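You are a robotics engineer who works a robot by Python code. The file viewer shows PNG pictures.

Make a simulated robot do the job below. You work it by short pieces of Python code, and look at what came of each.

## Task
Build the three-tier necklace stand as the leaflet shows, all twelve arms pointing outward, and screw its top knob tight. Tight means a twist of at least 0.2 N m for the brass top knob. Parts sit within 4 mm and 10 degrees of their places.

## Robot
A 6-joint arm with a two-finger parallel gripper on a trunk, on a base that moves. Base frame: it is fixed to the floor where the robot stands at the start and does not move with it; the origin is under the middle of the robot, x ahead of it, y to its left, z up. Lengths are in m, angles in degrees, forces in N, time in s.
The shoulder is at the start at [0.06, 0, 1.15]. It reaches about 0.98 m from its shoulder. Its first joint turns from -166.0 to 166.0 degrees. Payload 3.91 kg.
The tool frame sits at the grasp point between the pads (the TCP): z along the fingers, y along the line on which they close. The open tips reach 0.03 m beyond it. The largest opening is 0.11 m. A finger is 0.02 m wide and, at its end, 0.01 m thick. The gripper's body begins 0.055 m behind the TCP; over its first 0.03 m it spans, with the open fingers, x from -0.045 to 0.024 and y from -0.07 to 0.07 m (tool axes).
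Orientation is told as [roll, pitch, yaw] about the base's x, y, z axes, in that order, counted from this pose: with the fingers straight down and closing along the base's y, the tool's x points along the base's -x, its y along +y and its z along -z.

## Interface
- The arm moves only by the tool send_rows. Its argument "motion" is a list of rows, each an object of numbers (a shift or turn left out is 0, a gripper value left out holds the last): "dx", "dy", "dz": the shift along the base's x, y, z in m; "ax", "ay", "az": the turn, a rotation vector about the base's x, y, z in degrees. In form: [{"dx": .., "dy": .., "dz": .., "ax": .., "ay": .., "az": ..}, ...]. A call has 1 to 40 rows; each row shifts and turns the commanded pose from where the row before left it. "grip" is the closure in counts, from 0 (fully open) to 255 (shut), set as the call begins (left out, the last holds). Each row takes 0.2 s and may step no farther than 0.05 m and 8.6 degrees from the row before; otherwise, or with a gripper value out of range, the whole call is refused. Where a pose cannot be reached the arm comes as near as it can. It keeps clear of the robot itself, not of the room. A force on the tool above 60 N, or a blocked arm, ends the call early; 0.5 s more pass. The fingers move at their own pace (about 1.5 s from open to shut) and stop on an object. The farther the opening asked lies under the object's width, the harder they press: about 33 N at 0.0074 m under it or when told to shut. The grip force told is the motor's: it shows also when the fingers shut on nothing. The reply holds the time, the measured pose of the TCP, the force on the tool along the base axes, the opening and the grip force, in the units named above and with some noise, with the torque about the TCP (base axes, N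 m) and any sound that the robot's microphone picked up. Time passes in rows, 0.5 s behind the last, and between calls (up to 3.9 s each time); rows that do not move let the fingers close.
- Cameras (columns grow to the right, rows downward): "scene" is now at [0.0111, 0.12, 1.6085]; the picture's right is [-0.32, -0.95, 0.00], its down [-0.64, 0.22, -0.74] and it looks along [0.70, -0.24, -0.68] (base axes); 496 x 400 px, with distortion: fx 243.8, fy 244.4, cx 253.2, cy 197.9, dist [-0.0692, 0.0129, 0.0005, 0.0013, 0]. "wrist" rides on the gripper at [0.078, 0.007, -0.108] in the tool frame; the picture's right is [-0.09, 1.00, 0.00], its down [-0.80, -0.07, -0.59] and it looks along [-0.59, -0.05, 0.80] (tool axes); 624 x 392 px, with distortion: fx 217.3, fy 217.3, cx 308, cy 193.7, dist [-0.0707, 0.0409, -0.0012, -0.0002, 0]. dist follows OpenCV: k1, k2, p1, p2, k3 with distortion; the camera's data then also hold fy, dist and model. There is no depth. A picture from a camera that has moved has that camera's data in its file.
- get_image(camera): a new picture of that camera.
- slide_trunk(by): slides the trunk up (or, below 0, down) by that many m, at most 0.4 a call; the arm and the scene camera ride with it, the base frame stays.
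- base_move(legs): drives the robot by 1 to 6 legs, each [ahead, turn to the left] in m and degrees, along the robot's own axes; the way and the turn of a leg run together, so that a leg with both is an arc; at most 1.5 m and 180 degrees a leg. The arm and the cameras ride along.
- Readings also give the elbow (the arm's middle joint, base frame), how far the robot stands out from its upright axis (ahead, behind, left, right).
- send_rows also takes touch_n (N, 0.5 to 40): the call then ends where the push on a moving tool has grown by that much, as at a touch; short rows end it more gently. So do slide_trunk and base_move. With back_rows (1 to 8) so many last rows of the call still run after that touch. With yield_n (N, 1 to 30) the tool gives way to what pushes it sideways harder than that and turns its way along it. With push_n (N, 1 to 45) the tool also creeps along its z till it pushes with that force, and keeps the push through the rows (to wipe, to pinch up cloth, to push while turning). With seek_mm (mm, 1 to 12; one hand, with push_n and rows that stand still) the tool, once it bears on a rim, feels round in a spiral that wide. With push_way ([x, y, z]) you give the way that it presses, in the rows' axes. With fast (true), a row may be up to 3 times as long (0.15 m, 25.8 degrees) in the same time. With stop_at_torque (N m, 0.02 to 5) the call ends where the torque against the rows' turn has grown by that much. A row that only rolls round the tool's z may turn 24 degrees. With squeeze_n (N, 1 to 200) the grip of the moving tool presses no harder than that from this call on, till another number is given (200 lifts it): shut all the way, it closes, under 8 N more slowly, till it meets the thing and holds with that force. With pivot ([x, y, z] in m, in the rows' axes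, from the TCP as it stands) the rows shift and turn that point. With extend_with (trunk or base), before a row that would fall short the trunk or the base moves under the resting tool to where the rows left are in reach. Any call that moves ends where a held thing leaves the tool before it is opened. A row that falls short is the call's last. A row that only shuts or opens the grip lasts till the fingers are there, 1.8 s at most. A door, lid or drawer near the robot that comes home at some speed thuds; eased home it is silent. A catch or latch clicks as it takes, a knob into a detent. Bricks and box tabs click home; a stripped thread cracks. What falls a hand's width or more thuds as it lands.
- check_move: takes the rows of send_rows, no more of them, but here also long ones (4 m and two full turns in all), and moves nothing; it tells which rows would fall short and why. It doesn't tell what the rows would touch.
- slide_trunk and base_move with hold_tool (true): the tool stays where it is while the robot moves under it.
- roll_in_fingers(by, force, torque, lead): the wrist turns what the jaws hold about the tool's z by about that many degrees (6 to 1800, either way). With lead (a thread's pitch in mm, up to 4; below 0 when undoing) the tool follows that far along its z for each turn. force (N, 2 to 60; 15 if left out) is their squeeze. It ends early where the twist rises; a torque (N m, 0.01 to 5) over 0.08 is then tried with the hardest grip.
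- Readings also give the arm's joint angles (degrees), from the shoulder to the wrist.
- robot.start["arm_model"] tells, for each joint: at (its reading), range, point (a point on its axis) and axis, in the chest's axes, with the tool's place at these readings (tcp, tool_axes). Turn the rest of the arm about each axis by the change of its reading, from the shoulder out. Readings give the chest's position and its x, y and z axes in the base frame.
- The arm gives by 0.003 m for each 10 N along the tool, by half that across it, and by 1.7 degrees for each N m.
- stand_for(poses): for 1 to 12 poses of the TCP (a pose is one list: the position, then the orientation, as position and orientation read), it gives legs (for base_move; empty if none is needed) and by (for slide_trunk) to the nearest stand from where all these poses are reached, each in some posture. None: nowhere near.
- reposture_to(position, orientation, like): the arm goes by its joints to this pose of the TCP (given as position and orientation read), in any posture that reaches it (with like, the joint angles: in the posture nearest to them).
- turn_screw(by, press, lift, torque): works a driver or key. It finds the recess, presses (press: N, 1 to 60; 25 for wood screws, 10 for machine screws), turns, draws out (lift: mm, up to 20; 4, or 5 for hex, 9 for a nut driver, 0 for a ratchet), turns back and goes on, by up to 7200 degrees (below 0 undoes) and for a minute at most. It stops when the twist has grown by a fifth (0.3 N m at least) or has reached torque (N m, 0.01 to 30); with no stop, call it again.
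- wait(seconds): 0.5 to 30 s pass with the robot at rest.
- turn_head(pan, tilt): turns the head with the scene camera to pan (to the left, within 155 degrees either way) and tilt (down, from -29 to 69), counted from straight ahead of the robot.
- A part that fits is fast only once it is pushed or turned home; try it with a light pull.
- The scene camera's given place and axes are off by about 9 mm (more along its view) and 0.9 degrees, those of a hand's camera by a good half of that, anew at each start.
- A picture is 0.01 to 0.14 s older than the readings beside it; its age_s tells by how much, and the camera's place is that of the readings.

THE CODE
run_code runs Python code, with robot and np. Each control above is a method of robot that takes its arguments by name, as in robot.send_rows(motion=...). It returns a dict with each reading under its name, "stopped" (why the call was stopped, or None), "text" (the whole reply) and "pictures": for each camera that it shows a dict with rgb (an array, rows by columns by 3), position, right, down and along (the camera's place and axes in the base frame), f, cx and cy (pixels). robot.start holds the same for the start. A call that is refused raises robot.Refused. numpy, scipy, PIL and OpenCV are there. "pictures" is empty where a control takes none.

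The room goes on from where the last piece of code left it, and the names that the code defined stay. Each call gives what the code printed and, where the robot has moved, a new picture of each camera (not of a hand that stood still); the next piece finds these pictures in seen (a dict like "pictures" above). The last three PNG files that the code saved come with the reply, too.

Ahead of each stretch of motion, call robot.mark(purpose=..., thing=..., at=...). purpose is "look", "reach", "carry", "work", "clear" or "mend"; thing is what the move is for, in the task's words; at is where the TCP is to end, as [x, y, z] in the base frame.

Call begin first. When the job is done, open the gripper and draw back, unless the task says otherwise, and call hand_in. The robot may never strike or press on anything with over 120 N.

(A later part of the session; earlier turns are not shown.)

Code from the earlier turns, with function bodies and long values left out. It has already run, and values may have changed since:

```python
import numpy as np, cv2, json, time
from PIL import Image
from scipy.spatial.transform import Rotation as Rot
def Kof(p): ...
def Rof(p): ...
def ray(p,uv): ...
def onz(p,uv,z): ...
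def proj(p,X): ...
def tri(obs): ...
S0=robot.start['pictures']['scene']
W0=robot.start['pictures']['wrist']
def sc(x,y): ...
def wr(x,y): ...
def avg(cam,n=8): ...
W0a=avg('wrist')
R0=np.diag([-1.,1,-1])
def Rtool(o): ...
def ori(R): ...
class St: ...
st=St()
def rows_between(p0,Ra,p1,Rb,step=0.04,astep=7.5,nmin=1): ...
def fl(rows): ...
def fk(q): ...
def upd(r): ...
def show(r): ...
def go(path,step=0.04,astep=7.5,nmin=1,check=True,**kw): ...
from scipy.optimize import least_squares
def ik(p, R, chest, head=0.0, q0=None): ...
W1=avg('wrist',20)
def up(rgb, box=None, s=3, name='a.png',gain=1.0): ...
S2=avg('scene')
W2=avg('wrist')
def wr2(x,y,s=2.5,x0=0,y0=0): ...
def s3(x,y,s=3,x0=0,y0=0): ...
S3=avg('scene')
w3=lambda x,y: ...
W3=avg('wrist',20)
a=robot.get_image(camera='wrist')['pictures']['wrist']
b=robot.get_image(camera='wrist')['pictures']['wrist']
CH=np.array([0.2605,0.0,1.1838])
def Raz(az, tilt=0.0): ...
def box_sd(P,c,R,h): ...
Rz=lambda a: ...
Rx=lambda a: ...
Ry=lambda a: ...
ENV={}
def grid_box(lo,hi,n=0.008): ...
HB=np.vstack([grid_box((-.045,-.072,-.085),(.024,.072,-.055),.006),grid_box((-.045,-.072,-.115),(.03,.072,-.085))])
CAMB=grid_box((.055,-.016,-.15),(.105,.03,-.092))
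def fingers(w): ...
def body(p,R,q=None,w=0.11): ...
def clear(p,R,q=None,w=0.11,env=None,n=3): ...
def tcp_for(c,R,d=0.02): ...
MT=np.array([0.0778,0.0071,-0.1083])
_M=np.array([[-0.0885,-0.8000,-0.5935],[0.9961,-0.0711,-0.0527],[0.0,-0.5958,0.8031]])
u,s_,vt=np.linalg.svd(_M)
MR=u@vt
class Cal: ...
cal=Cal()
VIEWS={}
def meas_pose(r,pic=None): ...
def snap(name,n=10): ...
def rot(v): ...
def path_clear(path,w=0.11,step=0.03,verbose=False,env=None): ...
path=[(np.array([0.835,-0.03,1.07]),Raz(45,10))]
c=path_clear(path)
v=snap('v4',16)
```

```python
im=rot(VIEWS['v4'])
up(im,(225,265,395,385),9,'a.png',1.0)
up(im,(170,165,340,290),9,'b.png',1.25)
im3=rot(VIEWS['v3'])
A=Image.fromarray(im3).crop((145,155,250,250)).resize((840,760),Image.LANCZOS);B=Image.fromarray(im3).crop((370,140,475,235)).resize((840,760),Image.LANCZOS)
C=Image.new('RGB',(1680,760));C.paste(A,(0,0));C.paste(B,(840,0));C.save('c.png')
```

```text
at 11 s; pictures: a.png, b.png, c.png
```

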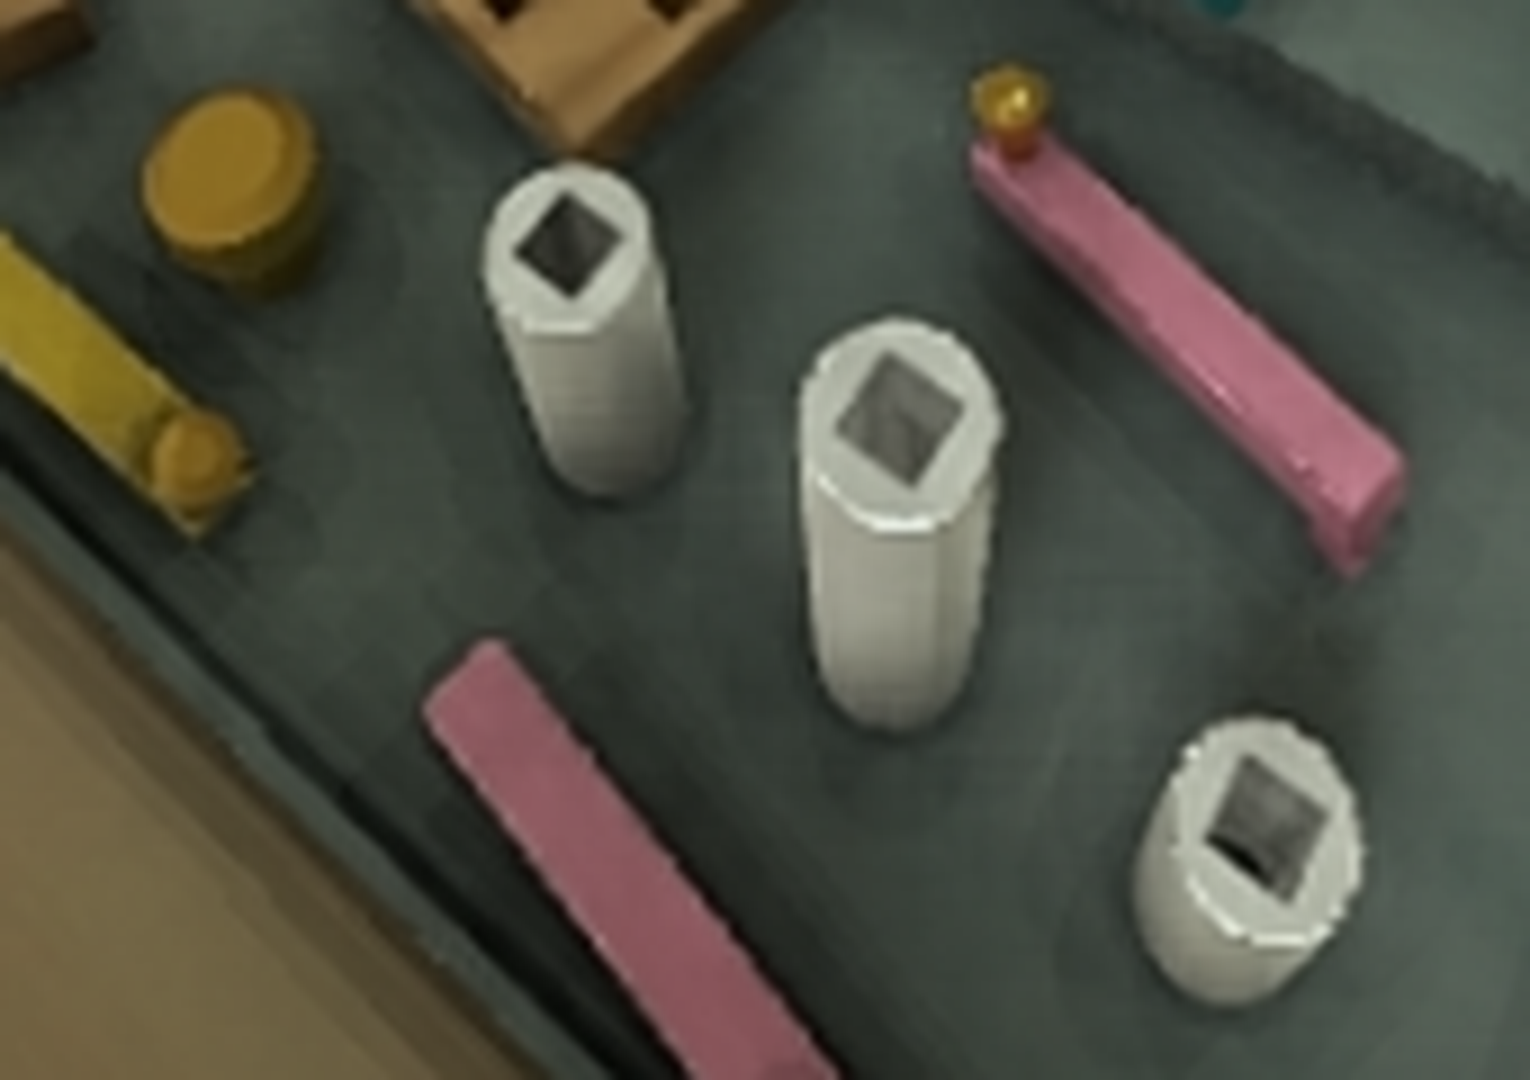

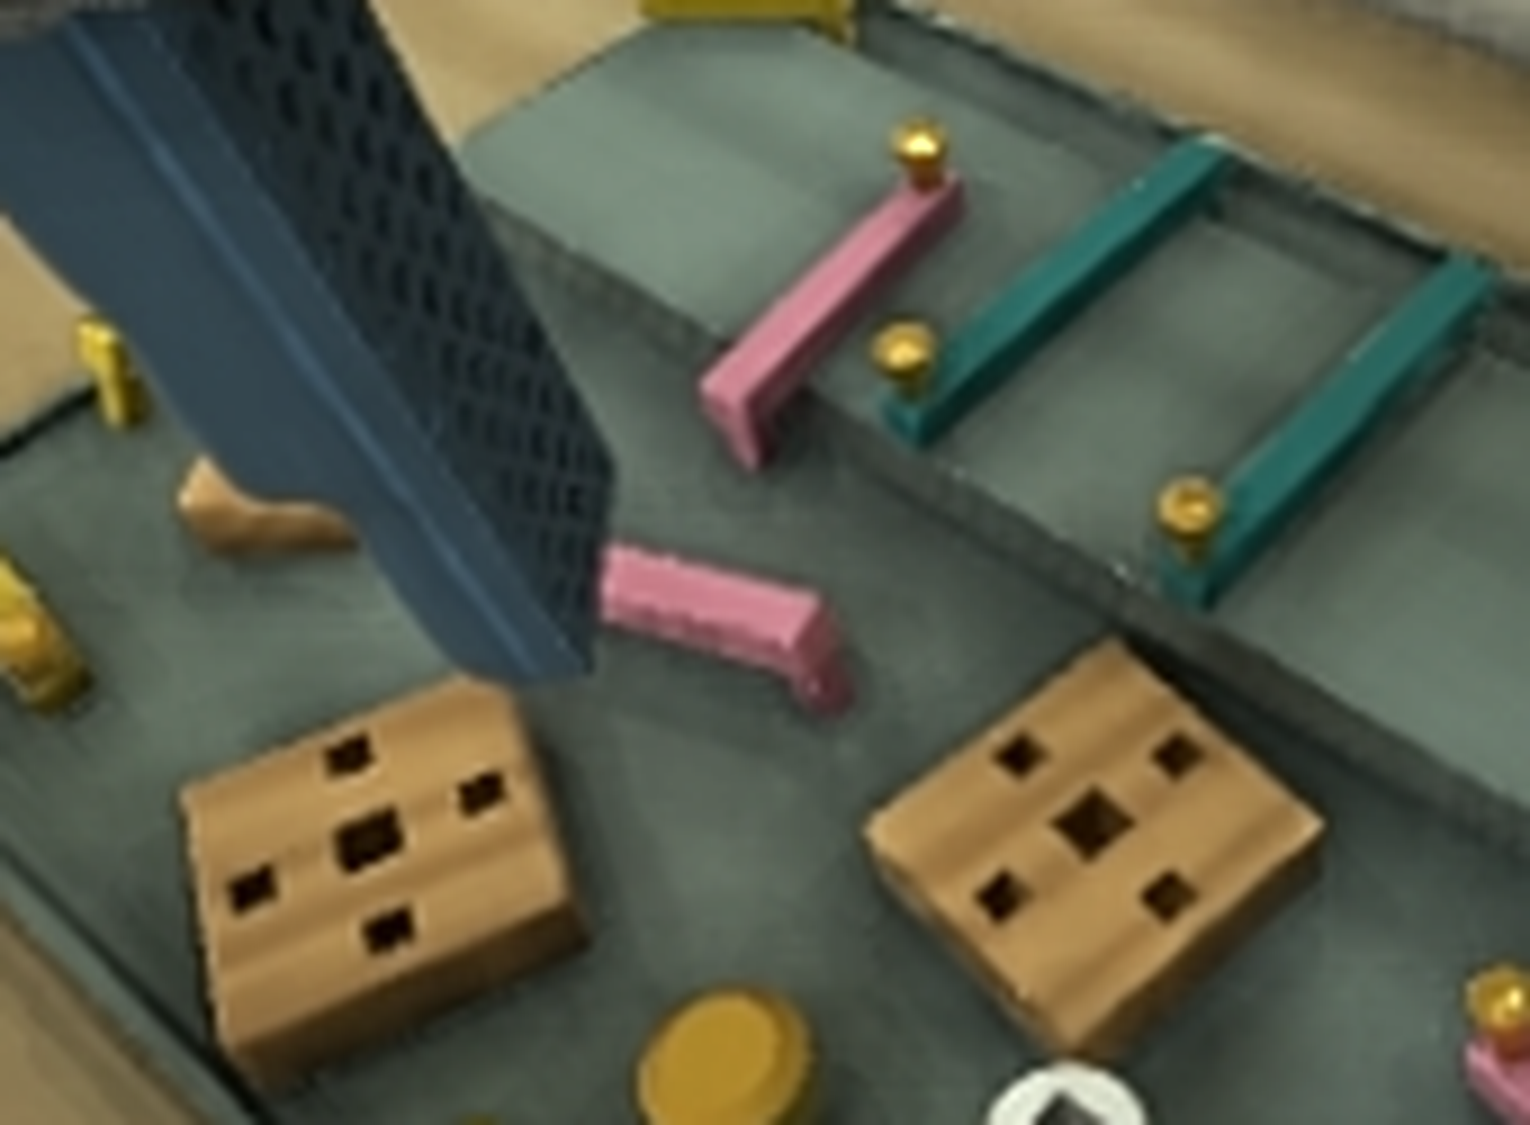

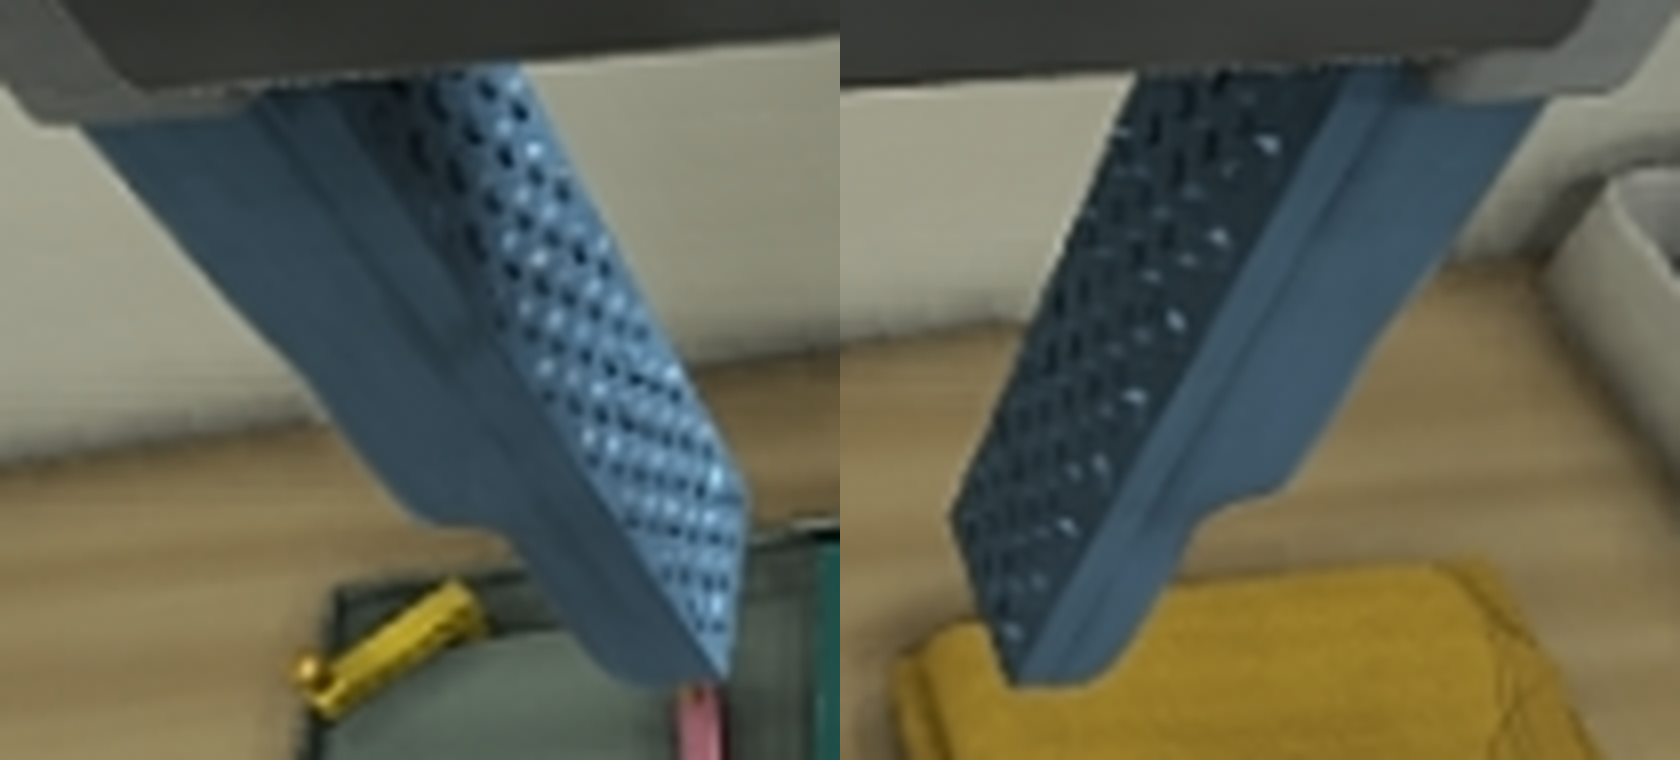

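```python
src = r'''
from scipy.ndimage import map_coordinates, gaussian_filter1d
FX,CX,CY=217.3,308.0,193.7
DK=np.array(W0['dist'])
def pj(Y):
    z=np.maximum(Y[:,2],1e-3);x=Y[:,0]/z;y=Y[:,1]/z;r2=x*x+y*y
    k=1+DK[0]*r2+DK[1]*r2*r2
    xd=x*k+2*DK[2]*x*y+DK[3]*(r2+2*x*x);yd=y*k+DK[2]*(r2+2*y*y)+2*DK[3]*x*y
    return np.stack([FX*xd+CX+PAR['pp.x'],FX*yd+CY+PAR['pp.y']],1)
def rv2R(v):
    v=np.radians(np.array(v,float));a=np.linalg.norm(v)
    if a<1e-12: return np.eye(3)
    k=v/a;K=np.array([[0,-k[2],k[1]],[k[2],0,-k[0]],[-k[1],k[0],0]])
    return np.eye(3)+np.sin(a)*K+(1-np.cos(a))*K@K
def g3(n,ks): return np.array([PAR.get(n+'.'+k,0.) for k in ks])
XYZ=('x','y','z');ABC=('a','b','c')
def mount(): return MT+g3('m',XYZ)*1e-3, rv2R(g3('m',ABC))@MR
def toolpose(vn):
    v=VIEWS[vn];return v['p']+g3(vn,XYZ)*1e-3, rv2R(g3(vn,ABC))@v['R']
def campose(vn):
    p,R=toolpose(vn);t,M=mount();return p+R@t,R@M
def objR(on): return rv2R([0,0,PAR.get(on+'.yaw',0)])@rv2R([0,PAR.get(on+'.pitch',0),0])@rv2R([PAR.get(on+'.roll',0),0,0])
def objpose(on): return g3(on,XYZ)*1e-3,objR(on)
def cam_in_obj(vn,on):
    o=OBJ[on];p,R=objpose(on)
    if o.get('hand') is not None:   # pose told in the frame hand (rotation from the tool frame)
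        t,M=mount();H=o['hand'];c,C=H.T@t,H.T@M
    else: c,C=campose(vn)
    return R.T@(c-p),R.T@C
def D(k): return PAR[k]*1e-3
def seg(a,b,n,tag,m=.12):
    a=np.array(a,float);b=np.array(b,float);t=np.linspace(m,1-m,n)[:,None];d=(b-a)/np.linalg.norm(b-a)
    return a+(b-a)*t,np.tile(d,(n,1)),tag
def square(cx,cy,z,hx,hy,n,tag,m=.25):
    c=[(cx-hx,cy-hy,z),(cx+hx,cy-hy,z),(cx+hx,cy+hy,z),(cx-hx,cy+hy,z)]
    return [seg(c[i],c[(i+1)%4],n,tag,m) for i in range(4)]
def circle(cx,cy,z,r,n,tag):
    t=np.arange(n)*2*np.pi/n
    return np.stack([cx+r*np.cos(t),cy+r*np.sin(t),z+0*t],1),np.stack([-np.sin(t),np.cos(t),0*t],1),tag
def cylsil(c,cx,cy,z0,z1,r,n,tag):
    d=c[:2]-np.array([cx,cy]);L=max(np.linalg.norm(d),r*1.01);a=np.arctan2(d[1],d[0]);b=np.arccos(r/L)
    return [seg((cx+r*np.cos(a+s*b),cy+r*np.sin(a+s*b),z0),(cx+r*np.cos(a+s*b),cy+r*np.sin(a+s*b),z1),n,tag) for s in (1,-1)]
def sphsil(c,q,r,n,tag):
    d=c-np.array(q);L=np.linalg.norm(d);d=d/L;u=np.cross(d,[0.013,1,0.021]);u/=np.linalg.norm(u);w=np.cross(d,u)
    t=np.arange(n)[:,None]*2*np.pi/n;rr=r*np.sqrt(1-(r/L)**2)
    return np.array(q)+d*r*r/L+rr*(np.cos(t)*u+np.sin(t)*w),-np.sin(t)*u+np.cos(t)*w,tag
def boxedges(lo,hi,ns,tag,top=True,bottom=True,m=.12):
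    E=[];cx,cy=(lo[0]+hi[0])/2,(lo[1]+hi[1])/2
    c=[(lo[0],lo[1]),(hi[0],lo[1]),(hi[0],hi[1]),(lo[0],hi[1])]
    for i in range(4):
        a,b=c[i],c[(i+1)%4];n=ns[i%2]
        if top: E.append(seg((*a,hi[2]),(*b,hi[2]),n,tag+'t',m if n>4 else .25))
        if bottom: E.append(seg((*a,lo[2]),(*b,lo[2]),n,tag+'b',m if n>4 else .25))
        E.append(seg((*a,lo[2]),(*a,hi[2]),ns[2],tag+'v',.25 if ns[2]<5 else .05))
    return E
def m_hub(c,o,v):
    w,h=D('hub.W')/2,D('hub.H');r=D('hub.r');s=D('hub.s')/2;k=D('hub.c')/2
    E=boxedges((-w,-w,-h),(w,w,0),(14,14,3),'o')+square(0,0,0,k,k,4,'c')
    for (x,y) in ((r,0),(0,r),(-r,0),(0,-r)): E+=square(x,y,0,s,s,3,'s',.3)
    return E,[('box',(-w,-w,-h),(w,w,0))],['hub.W','hub.H','hub.r','hub.s','hub.c']
def m_sp(c,o,v):
    r=D('sp.D')/2;k=D('sp.c')/2;L=D(o['L'])
    E=square(0,0,0,k,k,5,'c',.2)+[circle(0,0,0,r,24,'t'),circle(0,0,-L,r,24,'b')]+cylsil(c,0,0,-L,0,r,14,'v')
    return E,[('cyl',0,0,-L,0,r)],['sp.D','sp.c',o['L']]
def m_arm(c,o,v):
    # origin: peg axis at the underside of the bar; +x toward the ball
    L=D(o['L']);w=D('arm.w')/2;h=D('arm.h');e=D('arm.e');p=D('arm.p')/2;pl=D('arm.pl');bx=L-e-D('arm.bi');bz=h+D('arm.bz');br=D('arm.br')
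    E=boxedges((-e,-w,0),(L-e,w,h),(24,4,3),'o',m=.05)+boxedges((-p,-p,-pl),(p,p,0),(3,3,4),'p',top=False)+[sphsil(c,(bx,0,bz),br,20,'ball')]
    return E,[('box',(-e,-w,0),(L-e,w,h)),('box',(-p,-p,-pl),(p,p,0)),('sph',(bx,0,bz),br),('cyl',bx,0,h,bz,.003)],[o['L']]+['arm.'+k for k in 'w h e p pl bi bz br'.split()]
def m_fing(c,o,v):
    y=v['w']/2+D('f.dy');x=D('f.w')/2;z=D('f.z');E=[]
    for s in (1,-1):
        E+=[seg((x,s*y,-.03),(x,s*y,z),14,'n',.05),seg((-x,s*y,-.01),(-x,s*y,z),14,'f',.05),seg((x,s*y,z),(-x,s*y,z),8,'t'),seg((x,s*y,z),(x,s*(y+.007),z),4,'e',.25)]
    return E,[],['f.dy','f.w','f.z']
def m_rod(c,o,v):
    k=D('rod.w')/2;H=D('rod.H');sr=D('rod.sd')/2;sl=D('rod.sl');R=D('rod.R');T=D('rod.T')
    E=boxedges((-k,-k,0),(k,k,H),(4,4,60),'o')+cylsil(c,0,0,H,H+sl,sr,8,'s')+[circle(0,0,H+sl,sr,8,'st'),circle(0,0,0,R,80,'bt'),circle(0,0,-T,R,80,'bb')]
    return E,[('box',(-k,-k,0),(k,k,H)),('cyl',0,0,H,H+sl,sr),('cyl',0,0,-T,0,R)],['rod.'+k for k in 'w H sd sl R T'.split()]
MODELS=dict(hub=m_hub,sp=m_sp,arm=m_arm,fing=m_fing,rod=m_rod)
def blocked(P,c,sol,eps=3e-4,grow=0.):
    d=c-P;L=np.linalg.norm(d,axis=1);d=d/L[:,None];out=np.zeros(len(P),bool);eps=eps-grow
    d=np.where(np.abs(d)<1e-9,1e-9,d)
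    for s in sol:
        if s[0]=='box':
            t1=(np.array(s[1])+eps-P)/d;t2=(np.array(s[2])-eps-P)/d
            a=np.minimum(t1,t2).max(1);b=np.maximum(t1,t2).min(1)
        elif s[0]=='cyl':
            q=P[:,:2]-np.array(s[1:3]);A=(d[:,:2]**2).sum(1);B=(q*d[:,:2]).sum(1);C=(q*q).sum(1)-(s[5]-eps)**2;dd=B*B-A*C
            rt=np.sqrt(np.maximum(dd,0));t1=(s[3]+eps-P[:,2])/d[:,2];t2=(s[4]-eps-P[:,2])/d[:,2]
            a=np.maximum((-B-rt)/A,np.minimum(t1,t2));b=np.minimum((-B+rt)/A,np.maximum(t1,t2));b=np.where(dd>0,b,-1)
        else:
            q=P-np.array(s[1]);B=(q*d).sum(1);dd=B*B-(q*q).sum(1)+(s[2]-eps)**2;rt=np.sqrt(np.maximum(dd,0));a=-B-rt;b=np.where(dd>0,-B+rt,-1)
        out|=(b>np.maximum(a,0))&(a<L)
    return out
def model(vn,on):
    c,C=cam_in_obj(vn,on);o=OBJ[on];E,sol,dims=MODELS[o['type']](c,o,VIEWS[vn])
    return np.vstack([e[0] for e in E]),E,sol,dims,c,C
def handsol(w):
    s=[('box',(-.045,-.074,-.12),(.026,.074,-.053))]
    for k in (1,-1):
        for (z0,z1,t) in ((0.0,0.03,.0105),(-.055,0.008,.02)):
            ys=sorted((k*w/2,k*(w/2+t)));s.append(('box',(-.01,ys[0],z0),(.01,ys[1],z1)))
    return s
def visible(vn,on):
    P,E,sol,dims,c,C=model(vn,on);T=np.vstack([e[1] for e in E]);tags=np.concatenate([[e[2]]*len(e[0]) for e in E])
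    Y=(P-c)@C;uv=pj(Y);uv2=pj((P+T*3e-4-c)@C);t=uv2-uv;tl=np.linalg.norm(t,axis=1);t=t/np.maximum(tl,1e-9)[:,None];n=np.stack([-t[:,1],t[:,0]],1)
    ok=(Y[:,2]>.03)&(uv[:,0]>4)&(uv[:,0]<619)&(uv[:,1]>4)&(uv[:,1]<387)&~blocked(P,c,sol)&(np.abs(Y[:,0])<1.7*Y[:,2])&(np.abs(Y[:,1])<1.2*Y[:,2])
    if OBJ[on]['type']!='fing':
        tm,M=mount();ok&=~blocked(Y@M.T+tm,tm,handsol(VIEWS[vn]['w']),grow=.0008 if OBJ[on].get('hand') is not None else .0015)
    for o2 in VIEWS[vn]['objs']:
        if o2==on or OBJ[o2]['type']=='fing' or not ok.any(): continue
        c2,C2=cam_in_obj(vn,o2);sol2=MODELS[OBJ[o2]['type']](c2,OBJ[o2],VIEWS[vn])[1]
        ok&=~blocked(Y@C2.T+c2,c2,sol2,grow=.001)
    sk=OBJ[on].get('skip',())
    if sk: ok&=~np.isin(tags,sk)
    return ok,uv,t,n,tags,tl/3e-4*1e-3
def search(vn,on,rng):
    ok,uv,t,n,tags,sc_=visible(vn,on);i=np.where(ok)[0]
    if len(i)==0: return None
    img=VIEWS[vn]['img'];s=np.arange(-rng-1.5,rng+1.51,.25);prof=0
    for dt in (-.6,0,.6):
        q=uv[i,None]+n[i,None]*s[None,:,None]+t[i,None]*dt
        prof=prof+np.stack([map_coordinates(img[...,ch],[q[...,1],q[...,0]],order=1,mode='nearest') for ch in range(3)],-1)/3
    g=np.linalg.norm(gaussian_filter1d(prof,1.6,axis=1,order=1,mode='nearest'),axis=2)*4
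    pk=np.zeros_like(g,bool);pk[:,1:-1]=(g[:,1:-1]>=g[:,:-2])&(g[:,1:-1]>g[:,2:]);pk&=(np.abs(s)<=rng)[None]
    score=np.where(pk,np.sqrt(g)*np.exp(-.5*(s/(rng*.7))**2)[None],0);j=score.argmax(1);k=np.arange(len(i));j=np.clip(j,1,len(s)-2)
    a,b,c=g[k,j-1],g[k,j],g[k,j+1];off=s[j]+.25*np.clip(.5*(a-c)/np.minimum(a-2*b+c,-1e-6),-1,1)
    good=(score[k,j]>0)&(b>7)
    w=np.clip(b/30,0,1)*np.array([TAGW.get((OBJ[on]['type'],tg),1.) for tg in tags[i]])
    i=i[good];return dict(i=i,uv=uv[i]+n[i]*off[good,None],n=n[i],w=w[good],tags=tags[i])
def resid(vn,on,m):
    P,E,sol,dims,c,C=model(vn,on);return ((pj((P[m['i']]-c)@C)-m['uv'])*m['n']).sum(1),dims
POSE=('x','y','z','yaw','pitch','roll')
def fit(pairs,free,rngs=(3,2,1.5,1.2),sig=.45,verbose=True,its=2):
    # free: {name: (prior or None, sigma)}
    names=list(free);ix={k:i for i,k in enumerate(names)};pri=np.array([PAR.setdefault(k,0.) if free[k][0] is None else free[k][0] for k in names]);sg=np.array([free[k][1] for k in names],float)
    for k in names: PAR.setdefault(k,0.)
    for rng in rngs:
        ms={pr:search(*pr,rng) for pr in pairs};ms={k:m for k,m in ms.items() if m is not None and len(m['i'])>3}
        for it in range(its):
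            x=np.array([PAR[k] for k in names]);H=np.diag(1/sg**2);gv=(x-pri)/sg**2;stat={}
            for (vn,on),m in ms.items():
                r,dims=resid(vn,on,m);dep=[k for k in dims+[on+'.'+k for k in POSE]+['m.'+k for k in XYZ+ABC]+['pp.x','pp.y']+[vn+'.'+k for k in XYZ+ABC] if k in ix];dep=list(dict.fromkeys(dep))
                stat[(vn,on)]=(len(r),round(float(np.median(np.abs(r))*1.48),2))
                if not dep: continue
                J=np.zeros((len(r),len(dep)))
                for a,k in enumerate(dep):
                    PAR[k]+=.01;J[:,a]=(resid(vn,on,m)[0]-r)/.01;PAR[k]-=.01
                w=m['w']/sig**2/(1+(r/(rng*.3))**2);ii=[ix[k] for k in dep]
                H[np.ix_(ii,ii)]+=J.T@(J*w[:,None]);gv[ii]+=J.T@(w*r)
            dx=-np.linalg.solve(H,gv)
            for k,d in zip(names,dx): PAR[k]+=float(d)
    sd=np.sqrt(np.diag(np.linalg.inv(H)))
    if verbose:
        grp={}
        for k,s_ in zip(names,sd): grp.setdefault(k.rsplit('.',1)[0],[]).append('%s=%.2f(%.2f)'%(k.rsplit('.',1)[1],PAR[k],s_))
        for gname,l in grp.items(): print(' ',gname,' '.join(l))
        if verbose!=2: print('  stat',{a+':'+b:v for (a,b),v in stat.items()})
    return dict(zip(names,sd))
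def fr(on,keys,s): return {on+'.'+k:(None,s) for k in (keys.split() if isinstance(keys,str) else keys)}
def frv(vn,sp=.5,sa=.07): return {**{vn+'.'+k:(0,sp) for k in XYZ},**{vn+'.'+k:(0,sa) for k in ABC}}
def overlay(vn,objs=None,box=None,s=None,name='a.png',gain=1.15,pad=14,ret=False):
    v=VIEWS[vn];pts=[]
    for on in (objs or v['objs']):
        ok,uv,*_=visible(vn,on);pts.append(np.array([623,391])-uv[ok])
    pts=np.vstack(pts)
    if box is None: box=(max(0,int(pts[:,0].min())-pad),max(0,int(pts[:,1].min())-pad),min(624,int(pts[:,0].max())+pad),min(392,int(pts[:,1].max())+pad))
    if s is None: s=min(10,1500/(box[2]-box[0]),1000/(box[3]-box[1]))
    im=Image.fromarray(np.clip(v['img'][::-1,::-1]*gain,0,255).astype(np.uint8)).crop(box);W_,H_=int(im.width*s),int(im.height*s);sx,sy=W_/im.width,H_/im.height
    im=np.array(im.resize((W_,H_),Image.BICUBIC))
    for p in pts: cv2.circle(im,(int(round(((p[0]-box[0]+.5)*sx-.5)*16)),int(round(((p[1]-box[1]+.5)*sy-.5)*16))),26,(255,0,0) ,-1,cv2.LINE_AA,4)
    if ret: return im
    Image.fromarray(im).save(name);print(name,'box',box,'s',round(s,3))
def vray(vn,uv):
    c,C=campose(vn);n=cv2.undistortPointsIter(np.array([[uv]],float)-np.array([PAR['pp.x'],PAR['pp.y']]),Kof(W0),DK,None,None,(3,100,1e-9))[0,0];d=C@np.array([n[0],n[1],1.]);return c,d/np.linalg.norm(d)
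def vonz(vn,uv,z):
    o,d=vray(vn,uv);return o+d*(z-o[2])/d[2]
def vproj(vn,X):
    c,C=campose(vn);return pj((np.atleast_2d(X)-c)@C)
def vtri(obs):
    A=np.zeros((3,3));b=np.zeros(3)
    for vn,uv in obs:
        o,d=vray(vn,uv);M=np.eye(3)-np.outer(d,d);A+=M;b+=M@o
    X=np.linalg.solve(A,b);return X,[np.round(vproj(vn,X)[0]-uv,1) for vn,uv in obs]
def setobj(on,typ,p,yaw=0,pitch=0,roll=0,**kw):
    OBJ[on]=dict(type=typ,**kw)
    for k,x in zip(POSE,list(np.array(p)*1e3)+[yaw,pitch,roll]): PAR[on+'.'+k]=float(x)
'''
open('lib.py','w').write(src);exec(src)
PAR={'pp.x':0.,'pp.y':0.,'hub.W':60.,'hub.H':16.,'hub.r':20.,'hub.s':8.,'hub.c':11.,'sp.D':24.,'sp.c':11.,'L.s1':85.,'L.s2':60.,'L.s3':45.,
 'arm.w':12.,'arm.h':10.,'arm.e':5.,'arm.p':7.5,'arm.pl':12.,'arm.bi':6.,'arm.bz':12.,'arm.br':6.,'L.T':100.,'L.P':78.,'L.Y':55.,'f.dy':0.,'f.w':20.,'f.z':30.,
 'rod.w':10.,'rod.H':240.,'rod.sd':5.,'rod.sl':20.,'rod.R':75.,'rod.T':12.}
OBJ={};TAGW={('hub','ob'):.15,('hub','ov'):.3,('hub','ot'):.5,('sp','b'):.3,('sp','t'):.5,('arm','ob'):.5}
setobj('F','fing',[0,0,0],hand=np.eye(3))
Rt=Rof(W2)@MR.T;VIEWS['v2']=dict(img=W2['rgbf'],p=np.array([0.5303,0.0001,1.2394]),R=Raz(0,0),w=.1101)
v4=lambda x,y:wr2(x,y,3.2,60,140)
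pts={'hubA':((682,576),(739,372)),'hubB':((491,762),(483,378)),'s2':((789,648),(730,487)),'s1':((897,612),(847,548)),'s3':((989,620),(977,692)),'T1':((506,497),(673,207)),'T2':((638,479),(775,261)),'T3':((833,448),(965,369)),'T4':((957,428),(1125,457)),'P3':((817,534),(887,437)),'Y4':((722,775),(596,561)),'knob':((665,712),(607,459))}
for k,(a,b) in pts.items(): print(k,vtri([('v3',w3(*a)),('v4',v4(*b))]))
tm,M=mount()
for X,uv in (((.01,.055,.03),wr2(727,683,8,145,155)),((-.01,.055,.03),wr2(750,505,8,145,155)),((.01,-.055,.03),wr2(173,688,8,370,140)),((-.01,-.055,.03),wr2(110,515,8,370,140))): print(pj((np.array([X])-tm)@M)[0]-uv)
```

```text
hubA (array([0.8755, 0.0565, 0.8681]), [array([ 0., -0.]), array([-0.,  0.])])
hubB (array([0.792 , 0.1539, 0.8638]), [array([0. , 0.1]), array([ 0.1, -0.1])])
s2 (array([0.8217, 0.0018, 0.9153]), [array([-0., -0.]), array([-0.,  0.])])
s1 (array([ 0.8261, -0.0486,  0.9409]), [array([-0. , -0.5]), array([-0.6,  0.7])])
s3 (array([ 0.8289, -0.0991,  0.9005]), [array([-0. , -0.2]), array([-0.2,  0.4])])
T1 (array([0.9217, 0.1524, 0.8848]), [array([ 0.1, -0.2]), array([-0.2,  0.2])])
T2 (array([0.9258, 0.0779, 0.8886]), [array([-0. ,  0.2]), array([ 0.2, -0.2])])
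T3 (array([ 0.9331, -0.0322,  0.8904]), [array([ 0.1, -0.2]), array([-0.3,  0.2])])
T4 (array([ 0.9396, -0.1049,  0.8893]), [array([ 0.1, -0.1]), array([-0.3,  0.1])])
P3 (array([ 0.8916, -0.0195,  0.8724]), [array([-0. ,  0.2]), array([ 0.3, -0.2])])
Y4 (array([0.7761, 0.0389, 0.8696]), [array([0. , 0.1]), array([ 0.1, -0.2])])
knob (array([0.8051, 0.0653, 0.8776]), [array([-0. , -0.2]), array([-0.2,  0.2])])
[-1.9724 -3.0168]
[-2.2764 -0.529 ]
[-1.6016 -4.8474]
[-1.8165 -3.4373]
at 11 s; pictures: none, as the robot has not moved
```

```python
def yawof(a,b): d=np.array(b)-a;return float(np.degrees(np.arctan2(d[1],d[0])))
z=.866
hA=vonz('v3',w3(682,576),z);hB=vonz('v3',w3(491,762),z);hC=vonz('v3',w3(309,661),z)
setobj('hA','hub',hA,yawof(vonz('v3',w3(679,613),z),vonz('v3',w3(684,541),z)))
setobj('hB','hub',hB,yawof(vonz('v3',w3(473,805),z),vonz('v3',w3(509,721),z)))
setobj('hC','hub',hC,yawof(vonz('v3',w3(328,688),z),vonz('v3',w3(290,635),z)))
v4a=lambda x,y:wr2(x,y,9,225,265)
for on,p,c in (('s1',(.8261,-.0486,.9409),((915,487),(888,350))),('s2',(.8217,.0018,.9153),((572,297),(566,190))),('s3',(.8289,-.0991,.9005),((1290,902),(1245,755)))):
    setobj(on,'sp',p,yawof(vonz('v4',v4a(*c[0]),p[2]),vonz('v4',v4a(*c[1]),p[2]))-45,L='L.'+on)
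PAR['L.s1']=90;PAR['L.s2']=65;PAR['L.s3']=50
for on in ('hA','hB','hC','s1','s2','s3'): print(on,[round(PAR[on+'.'+k],1) for k in POSE])
VIEWS['v3']['objs']=['F','hA','hB','hC','s1','s2','s3'];VIEWS['v4']['objs']=['F','hA','hB','s1','s2','s3'];VIEWS['v2']['objs']=['F','hA','s1','s2','s3']
MFREE={**{'m.'+k:(0,3.5) for k in XYZ},**{'m.'+k:(0,.4) for k in ABC}}
free={}
for on in ('hA','hB','hC','s1','s2','s3'): free.update(fr(on,'x y z yaw',5))
free.update(fr('hub','W r s c',5));free.update(fr('hub','H',3));free.update(fr('sp','D c',3));free.update(fr('L','s1 s2 s3',5))
pairs=[(vn,on) for vn in ('v3','v4') for on in VIEWS[vn]['objs'] if on!='F']
fit(pairs,free,rngs=(2,1.5,1.2))
overlay('v4',['hA','hB','s1','s2','s3'],name='a.png')
overlay('v3',['F'],name='b.png')
```

```text
hA [876.2, 56.6, 866.0, -5.1, 0.0, 0.0]
hB [791.4, 153.3, 866.0, -21.5, 0.0, 0.0]
hC [846.9, 254.6, 866.0, 42.3, 0.0, 0.0]
s1 [826.1, -48.6, 940.9, 5.0, 0.0, 0.0]
s2 [821.7, 1.8, 915.3, 3.2, 0.0, 0.0]
s3 [828.9, -99.1, 900.5, 6.7, 0.0, 0.0]
  hA x=876.23(0.20) y=56.97(0.21) z=865.87(0.50) yaw=-5.09(0.31)
  hB x=791.72(0.10) y=153.96(0.23) z=863.62(0.37) yaw=-20.66(0.29)
  hC x=846.81(0.69) y=255.28(1.25) z=864.78(2.58) yaw=42.40(0.48)
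  s1 x=825.60(0.15) y=-48.65(0.10) z=939.76(0.57) yaw=4.63(2.11)
  s2 x=822.13(0.14) y=2.73(0.15) z=913.34(0.52) yaw=4.73(2.37)
  s3 x=829.09(0.22) y=-99.69(0.08) z=896.88(0.93) yaw=6.19(2.14)
  hub W=57.28(0.17) r=19.81(0.09) s=7.64(0.12) c=10.68(0.21) H=16.57(1.13)
  sp D=21.96(0.09) c=10.62(0.11)
  L s1=87.28(1.70) s2=63.23(1.66) s3=41.88(1.84)
  stat {'v3:hA': (154, 0.36), 'v3:hB': (146, 0.18), 'v3:hC': (156, 0.17), 'v3:s1': (84, 0.15), 'v3:s2': (86, 0.2), 'v3:s3': (84, 0.17), 'v4:hA': (150, 0.15), 'v4:hB': (140, 0.25), 'v4:s1': (84, 0.29), 'v4:s2': (84, 0.22), 'v4:s3': (85, 0.18)}
a.png box (175, 223, 390, 390) s 5.988
b.png box (189, 159, 438, 257) s 6.024
at 11 s; pictures: a.png, b.png
```

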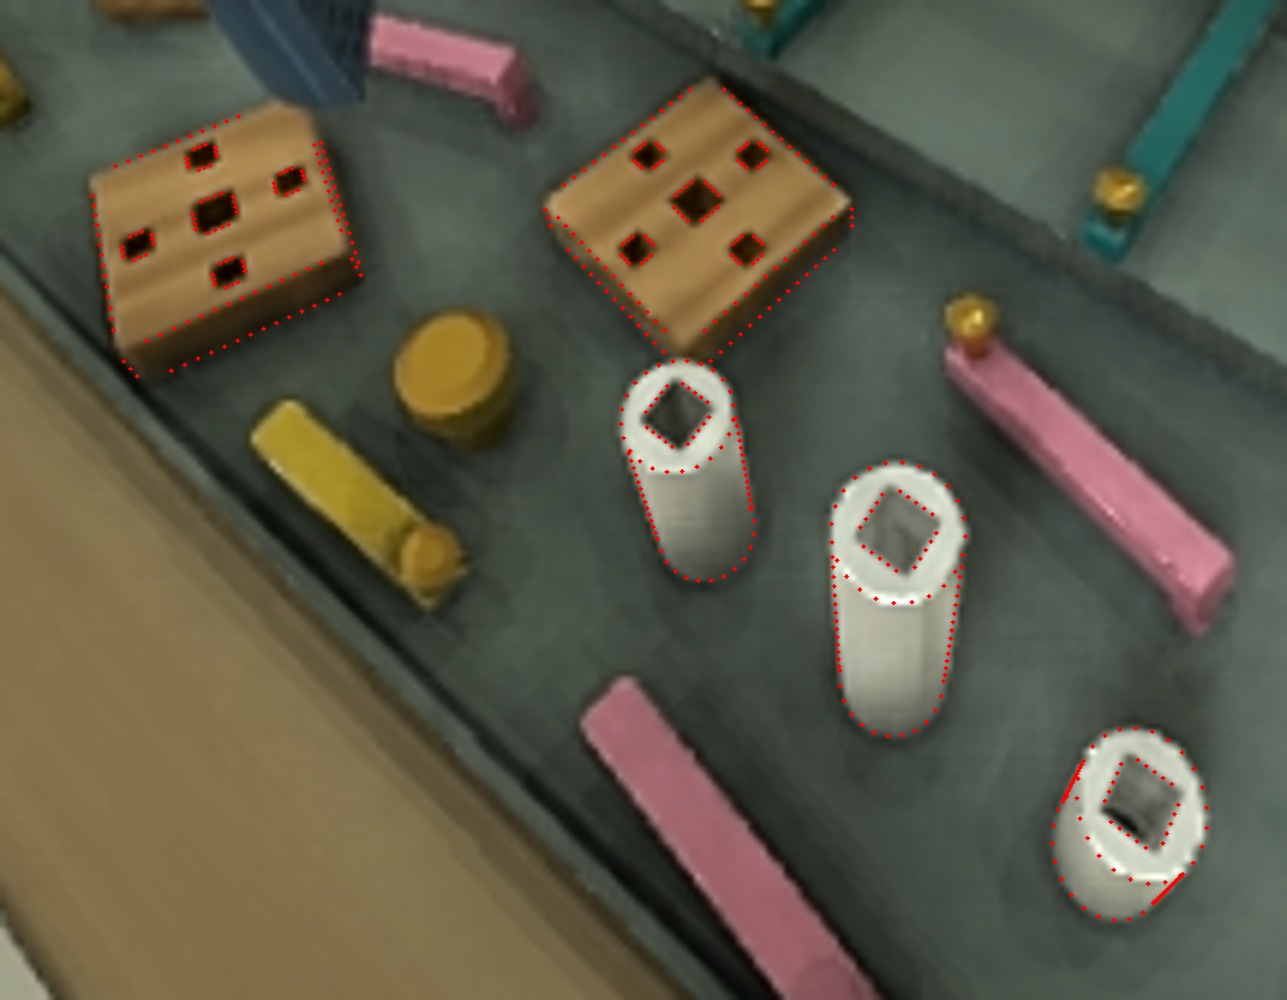

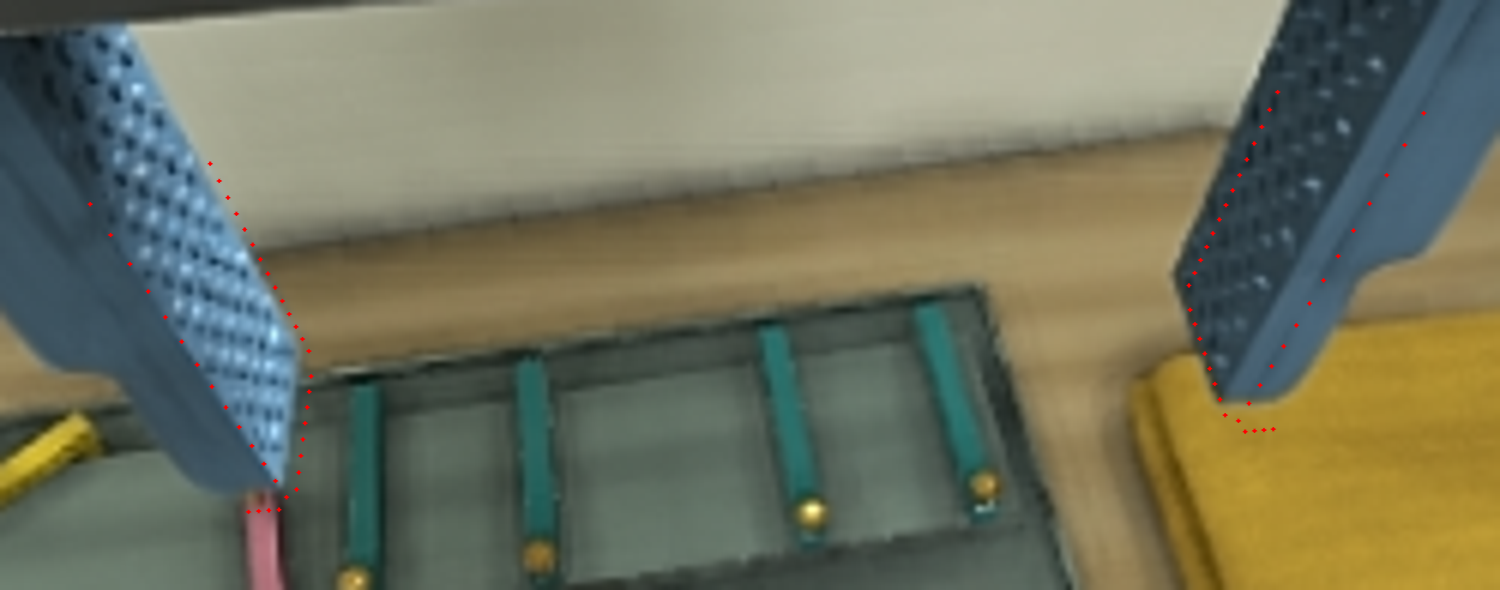

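```python
cor=(((1,1),wr2(727,683,8,145,155)),((-1,1),wr2(750,505,8,145,155)),((1,-1),wr2(173,688,8,370,140)),((-1,-1),wr2(110,515,8,370,140)))
ks=['m.'+k for k in XYZ+ABC]+['f.w']
def f(x):
    for k,v_ in zip(ks,x): PAR[k]=v_
    tm,M=mount();o=[]
    for (a,b),uv in cor: o+=list((pj((np.array([[a*D('f.w')/2,b*.055,.03]])-tm)@M)[0]-uv)/.3)
    return np.r_[o,x[:3]/3.5,x[3:6]/.4,(x[6]-20)/1.5]
s_=least_squares(f,np.r_[np.zeros(6),20]);f(s_.x);print(s_.x,s_.fun)
free={}
for on in ('hA','hB','hC','s1','s2','s3'): free.update(fr(on,'x y z yaw',5))
pairs=[(vn,on) for vn in ('v3','v4') for on in VIEWS[vn]['objs'] if on!='F']
fit(pairs,free,rngs=(4,3,2,1.5),verbose=False)
free.update(fr('hub','W r s c',5));free.update(fr('hub','H',3));free.update(fr('sp','D c',3));free.update(fr('L','s1 s2 s3',5))
FFREE={'f.w':(20,1.5),'f.z':(30,.4),'f.dy':(0,.3)}
free.update(MFREE);free.update(FFREE)
for vn in ('v2','v3','v4'): free.update(frv(vn))
pairs=[(vn,on) for vn in ('v2','v3','v4') for on in VIEWS[vn]['objs']]
fit(pairs,free,rngs=(2,1.5,1.2,1.2))
overlay('v3',['F'],name='b.png')
```

```text
[ 1.5171 -1.2977  1.7608 -0.4473 -0.0222  0.7358 18.5866] [-0.1408 -0.8387  0.138   1.4046  0.8243  0.4364 -0.8896 -1.0277  0.4335 -0.3708  0.5031 -1.1183 -0.0554  1.8395 -0.9423]
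  hA x=877.46(0.68) y=56.58(0.60) z=862.54(1.18) yaw=-5.67(0.30)
  hB x=793.14(0.65) y=154.33(0.70) z=861.84(1.22) yaw=-21.23(0.30)
  hC x=849.85(0.99) y=256.08(1.45) z=862.39(2.67) yaw=41.94(0.49)
  s1 x=825.94(0.63) y=-49.50(0.48) z=934.01(1.07) yaw=4.05(2.08)
  s2 x=822.56(0.62) y=2.38(0.50) z=909.12(1.05) yaw=4.82(2.27)
  s3 x=829.28(0.69) y=-101.14(0.54) z=889.89(1.35) yaw=5.53(2.07)
  hub W=57.71(0.21) r=19.95(0.10) s=7.69(0.12) c=10.79(0.20) H=16.63(1.02)
  sp D=22.29(0.12) c=10.73(0.11)
  L s1=86.48(1.58) s2=62.66(1.46) s3=41.32(1.79)
  m x=2.88(0.42) y=-1.08(0.25) z=1.45(0.75) a=-0.16(0.06) b=-0.33(0.08) c=0.50(0.07)
  f w=19.28(0.13) z=29.95(0.39) dy=0.15(0.26)
  v2 x=0.17(0.47) y=0.11(0.44) z=0.19(0.46) a=-0.01(0.06) b=-0.03(0.06) c=0.02(0.06)
  v3 x=-0.03(0.41) y=0.19(0.40) z=-0.03(0.45) a=0.03(0.06) b=-0.01(0.06) c=-0.01(0.06)
  v4 x=-0.18(0.42) y=-0.23(0.42) z=-0.17(0.43) a=0.01(0.06) b=0.02(0.06) c=0.00(0.06)
  stat {'v2:F': (78, 0.18), 'v2:hA': (151, 0.27), 'v2:s1': (71, 0.23), 'v2:s2': (69, 0.21), 'v2:s3': (59, 0.36), 'v3:F': (78, 0.14), 'v3:hA': (154, 0.28), 'v3:hB': (147, 0.14), 'v3:hC': (155, 0.18), 'v3:s1': (84, 0.13), 'v3:s2': (85, 0.21), 'v3:s3': (84, 0.16), 'v4:F': (62, 0.2), 'v4:hA': (151, 0.11), 'v4:hB': (141, 0.25), 'v4:s1': (85, 0.24), 'v4:s2': (84, 0.2), 'v4:s3': (84, 0.14)}
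b.png box (186, 155, 434, 254) s 6.048
at 11 s; pictures: b.png
```

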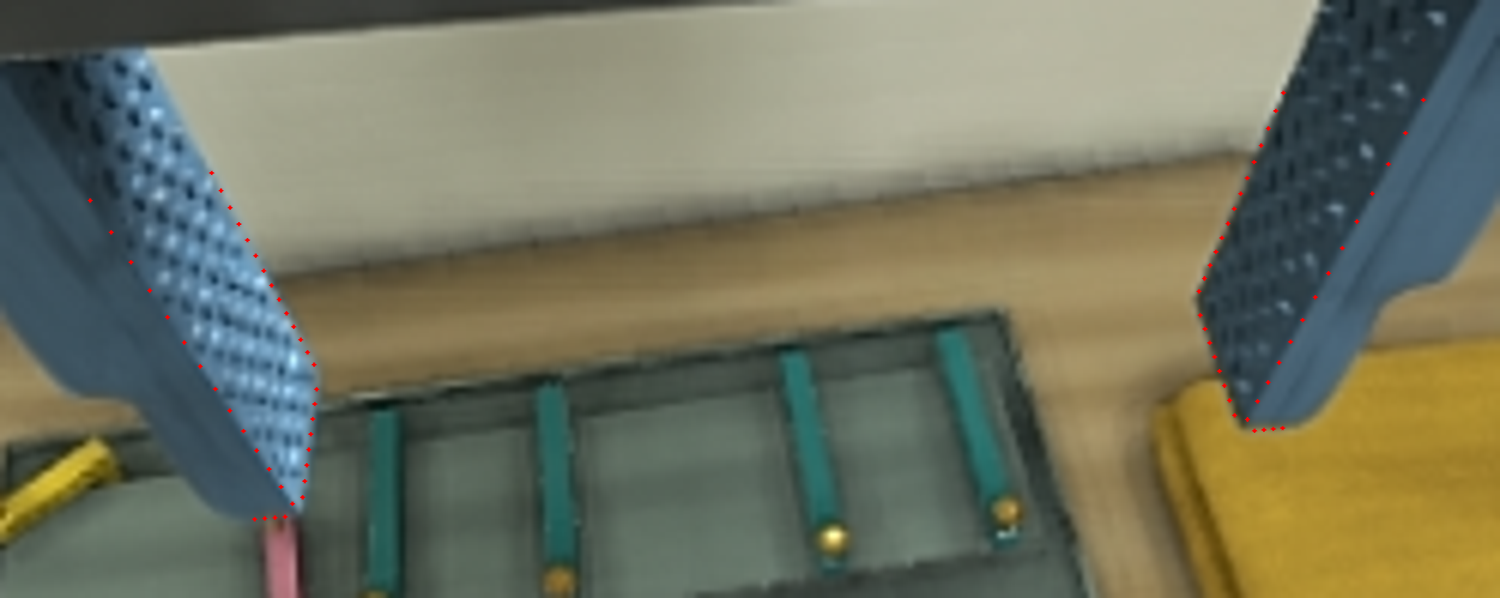

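```python
FL=.8465
arms={'T1':((506,497),(515,358),0),'T2':((638,479),(632,338),0),'T3':((833,448),(805,316),0),'T4':((957,428),(917,300),0),
'P1':((437,425),(449,562),0),'P2':((418,642),(558,595),10),'P3':((817,534),(955,546),10),'P4':((976,746),(820,749),10),
'Y1':((231,425),(314,382),0),'Y2':((200,629),(182,735),14),'Y3':((301,825),(186,833),14),'Y4':((722,775),(617,797),14)}
for on,(b,e,pt) in arms.items():
    zb=FL+(.037 if pt==0 else .024);B=vonz('v3',w3(*b),zb);E_=vonz('v3',w3(*e),FL+.024);yaw=yawof(E_,B)
    L=np.linalg.norm((B-E_)[:2]);u=np.array([np.cos(np.radians(yaw)),np.sin(np.radians(yaw)),0])
    p=E_+u*(.005-.01*np.sin(np.radians(pt)));p[2]=FL+.014
    print(on,B,E_,round(yaw,1),round(L,4))
    setobj(on,'arm',p,yaw,pt,0,L='L.'+on[0])
VIEWS['v3']['objs']=['F','hA','hB','hC','s1','s2','s3']+list(arms);VIEWS['v4']['objs']=['F','hA','hB','s1','s2','s3']+[a for a in arms if a not in('Y1','Y2')]
overlay('v4',[a for a in arms if a not in('Y1','Y2')],name='a.png')
overlay('v3',list(arms),name='b.png')
```

```text
T1 [0.9243 0.1516 0.8835] [1.0227 0.1575 0.8705] -176.6 0.0986
T2 [0.9282 0.0775 0.8835] [1.0303 0.0834 0.8705] -176.7 0.1023
T3 [ 0.9363 -0.0343  0.8835] [ 1.0359 -0.0284  0.8705] -176.6 0.0998
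T4 [ 0.9414 -0.1078  0.8835] [ 1.0409 -0.1028  0.8705] -177.1 0.0996
P1 [0.973  0.1964 0.8835] [0.8946 0.1841 0.8705] 8.9 0.0794
P2 [0.8528 0.1957 0.8705] [0.8711 0.1227 0.8705] 104.0 0.0753
P3 [ 0.8914 -0.0203  0.8705] [ 0.8768 -0.0956  0.8705] 79.0 0.0768
P4 [ 0.7763 -0.0866  0.8705] [ 0.7829 -0.0098  0.8705] -94.9 0.0771
Y1 [0.9844 0.3211 0.8835] [1.0173 0.2837 0.8705] 131.3 0.0498
Y2 [0.8697 0.3146 0.8705] [0.8179 0.3091 0.8705] 6.1 0.0521
Y3 [0.7728 0.2404 0.8705] [0.7747 0.2944 0.8705] -92.0 0.0541
Y4 [0.776  0.0389 0.8705] [0.7712 0.0898 0.8705] -84.6 0.0511
a.png box (143, 166, 447, 392) s 4.425
b.png box (155, 195, 371, 351) s 6.41
at 11 s; pictures: a.png, b.png
```

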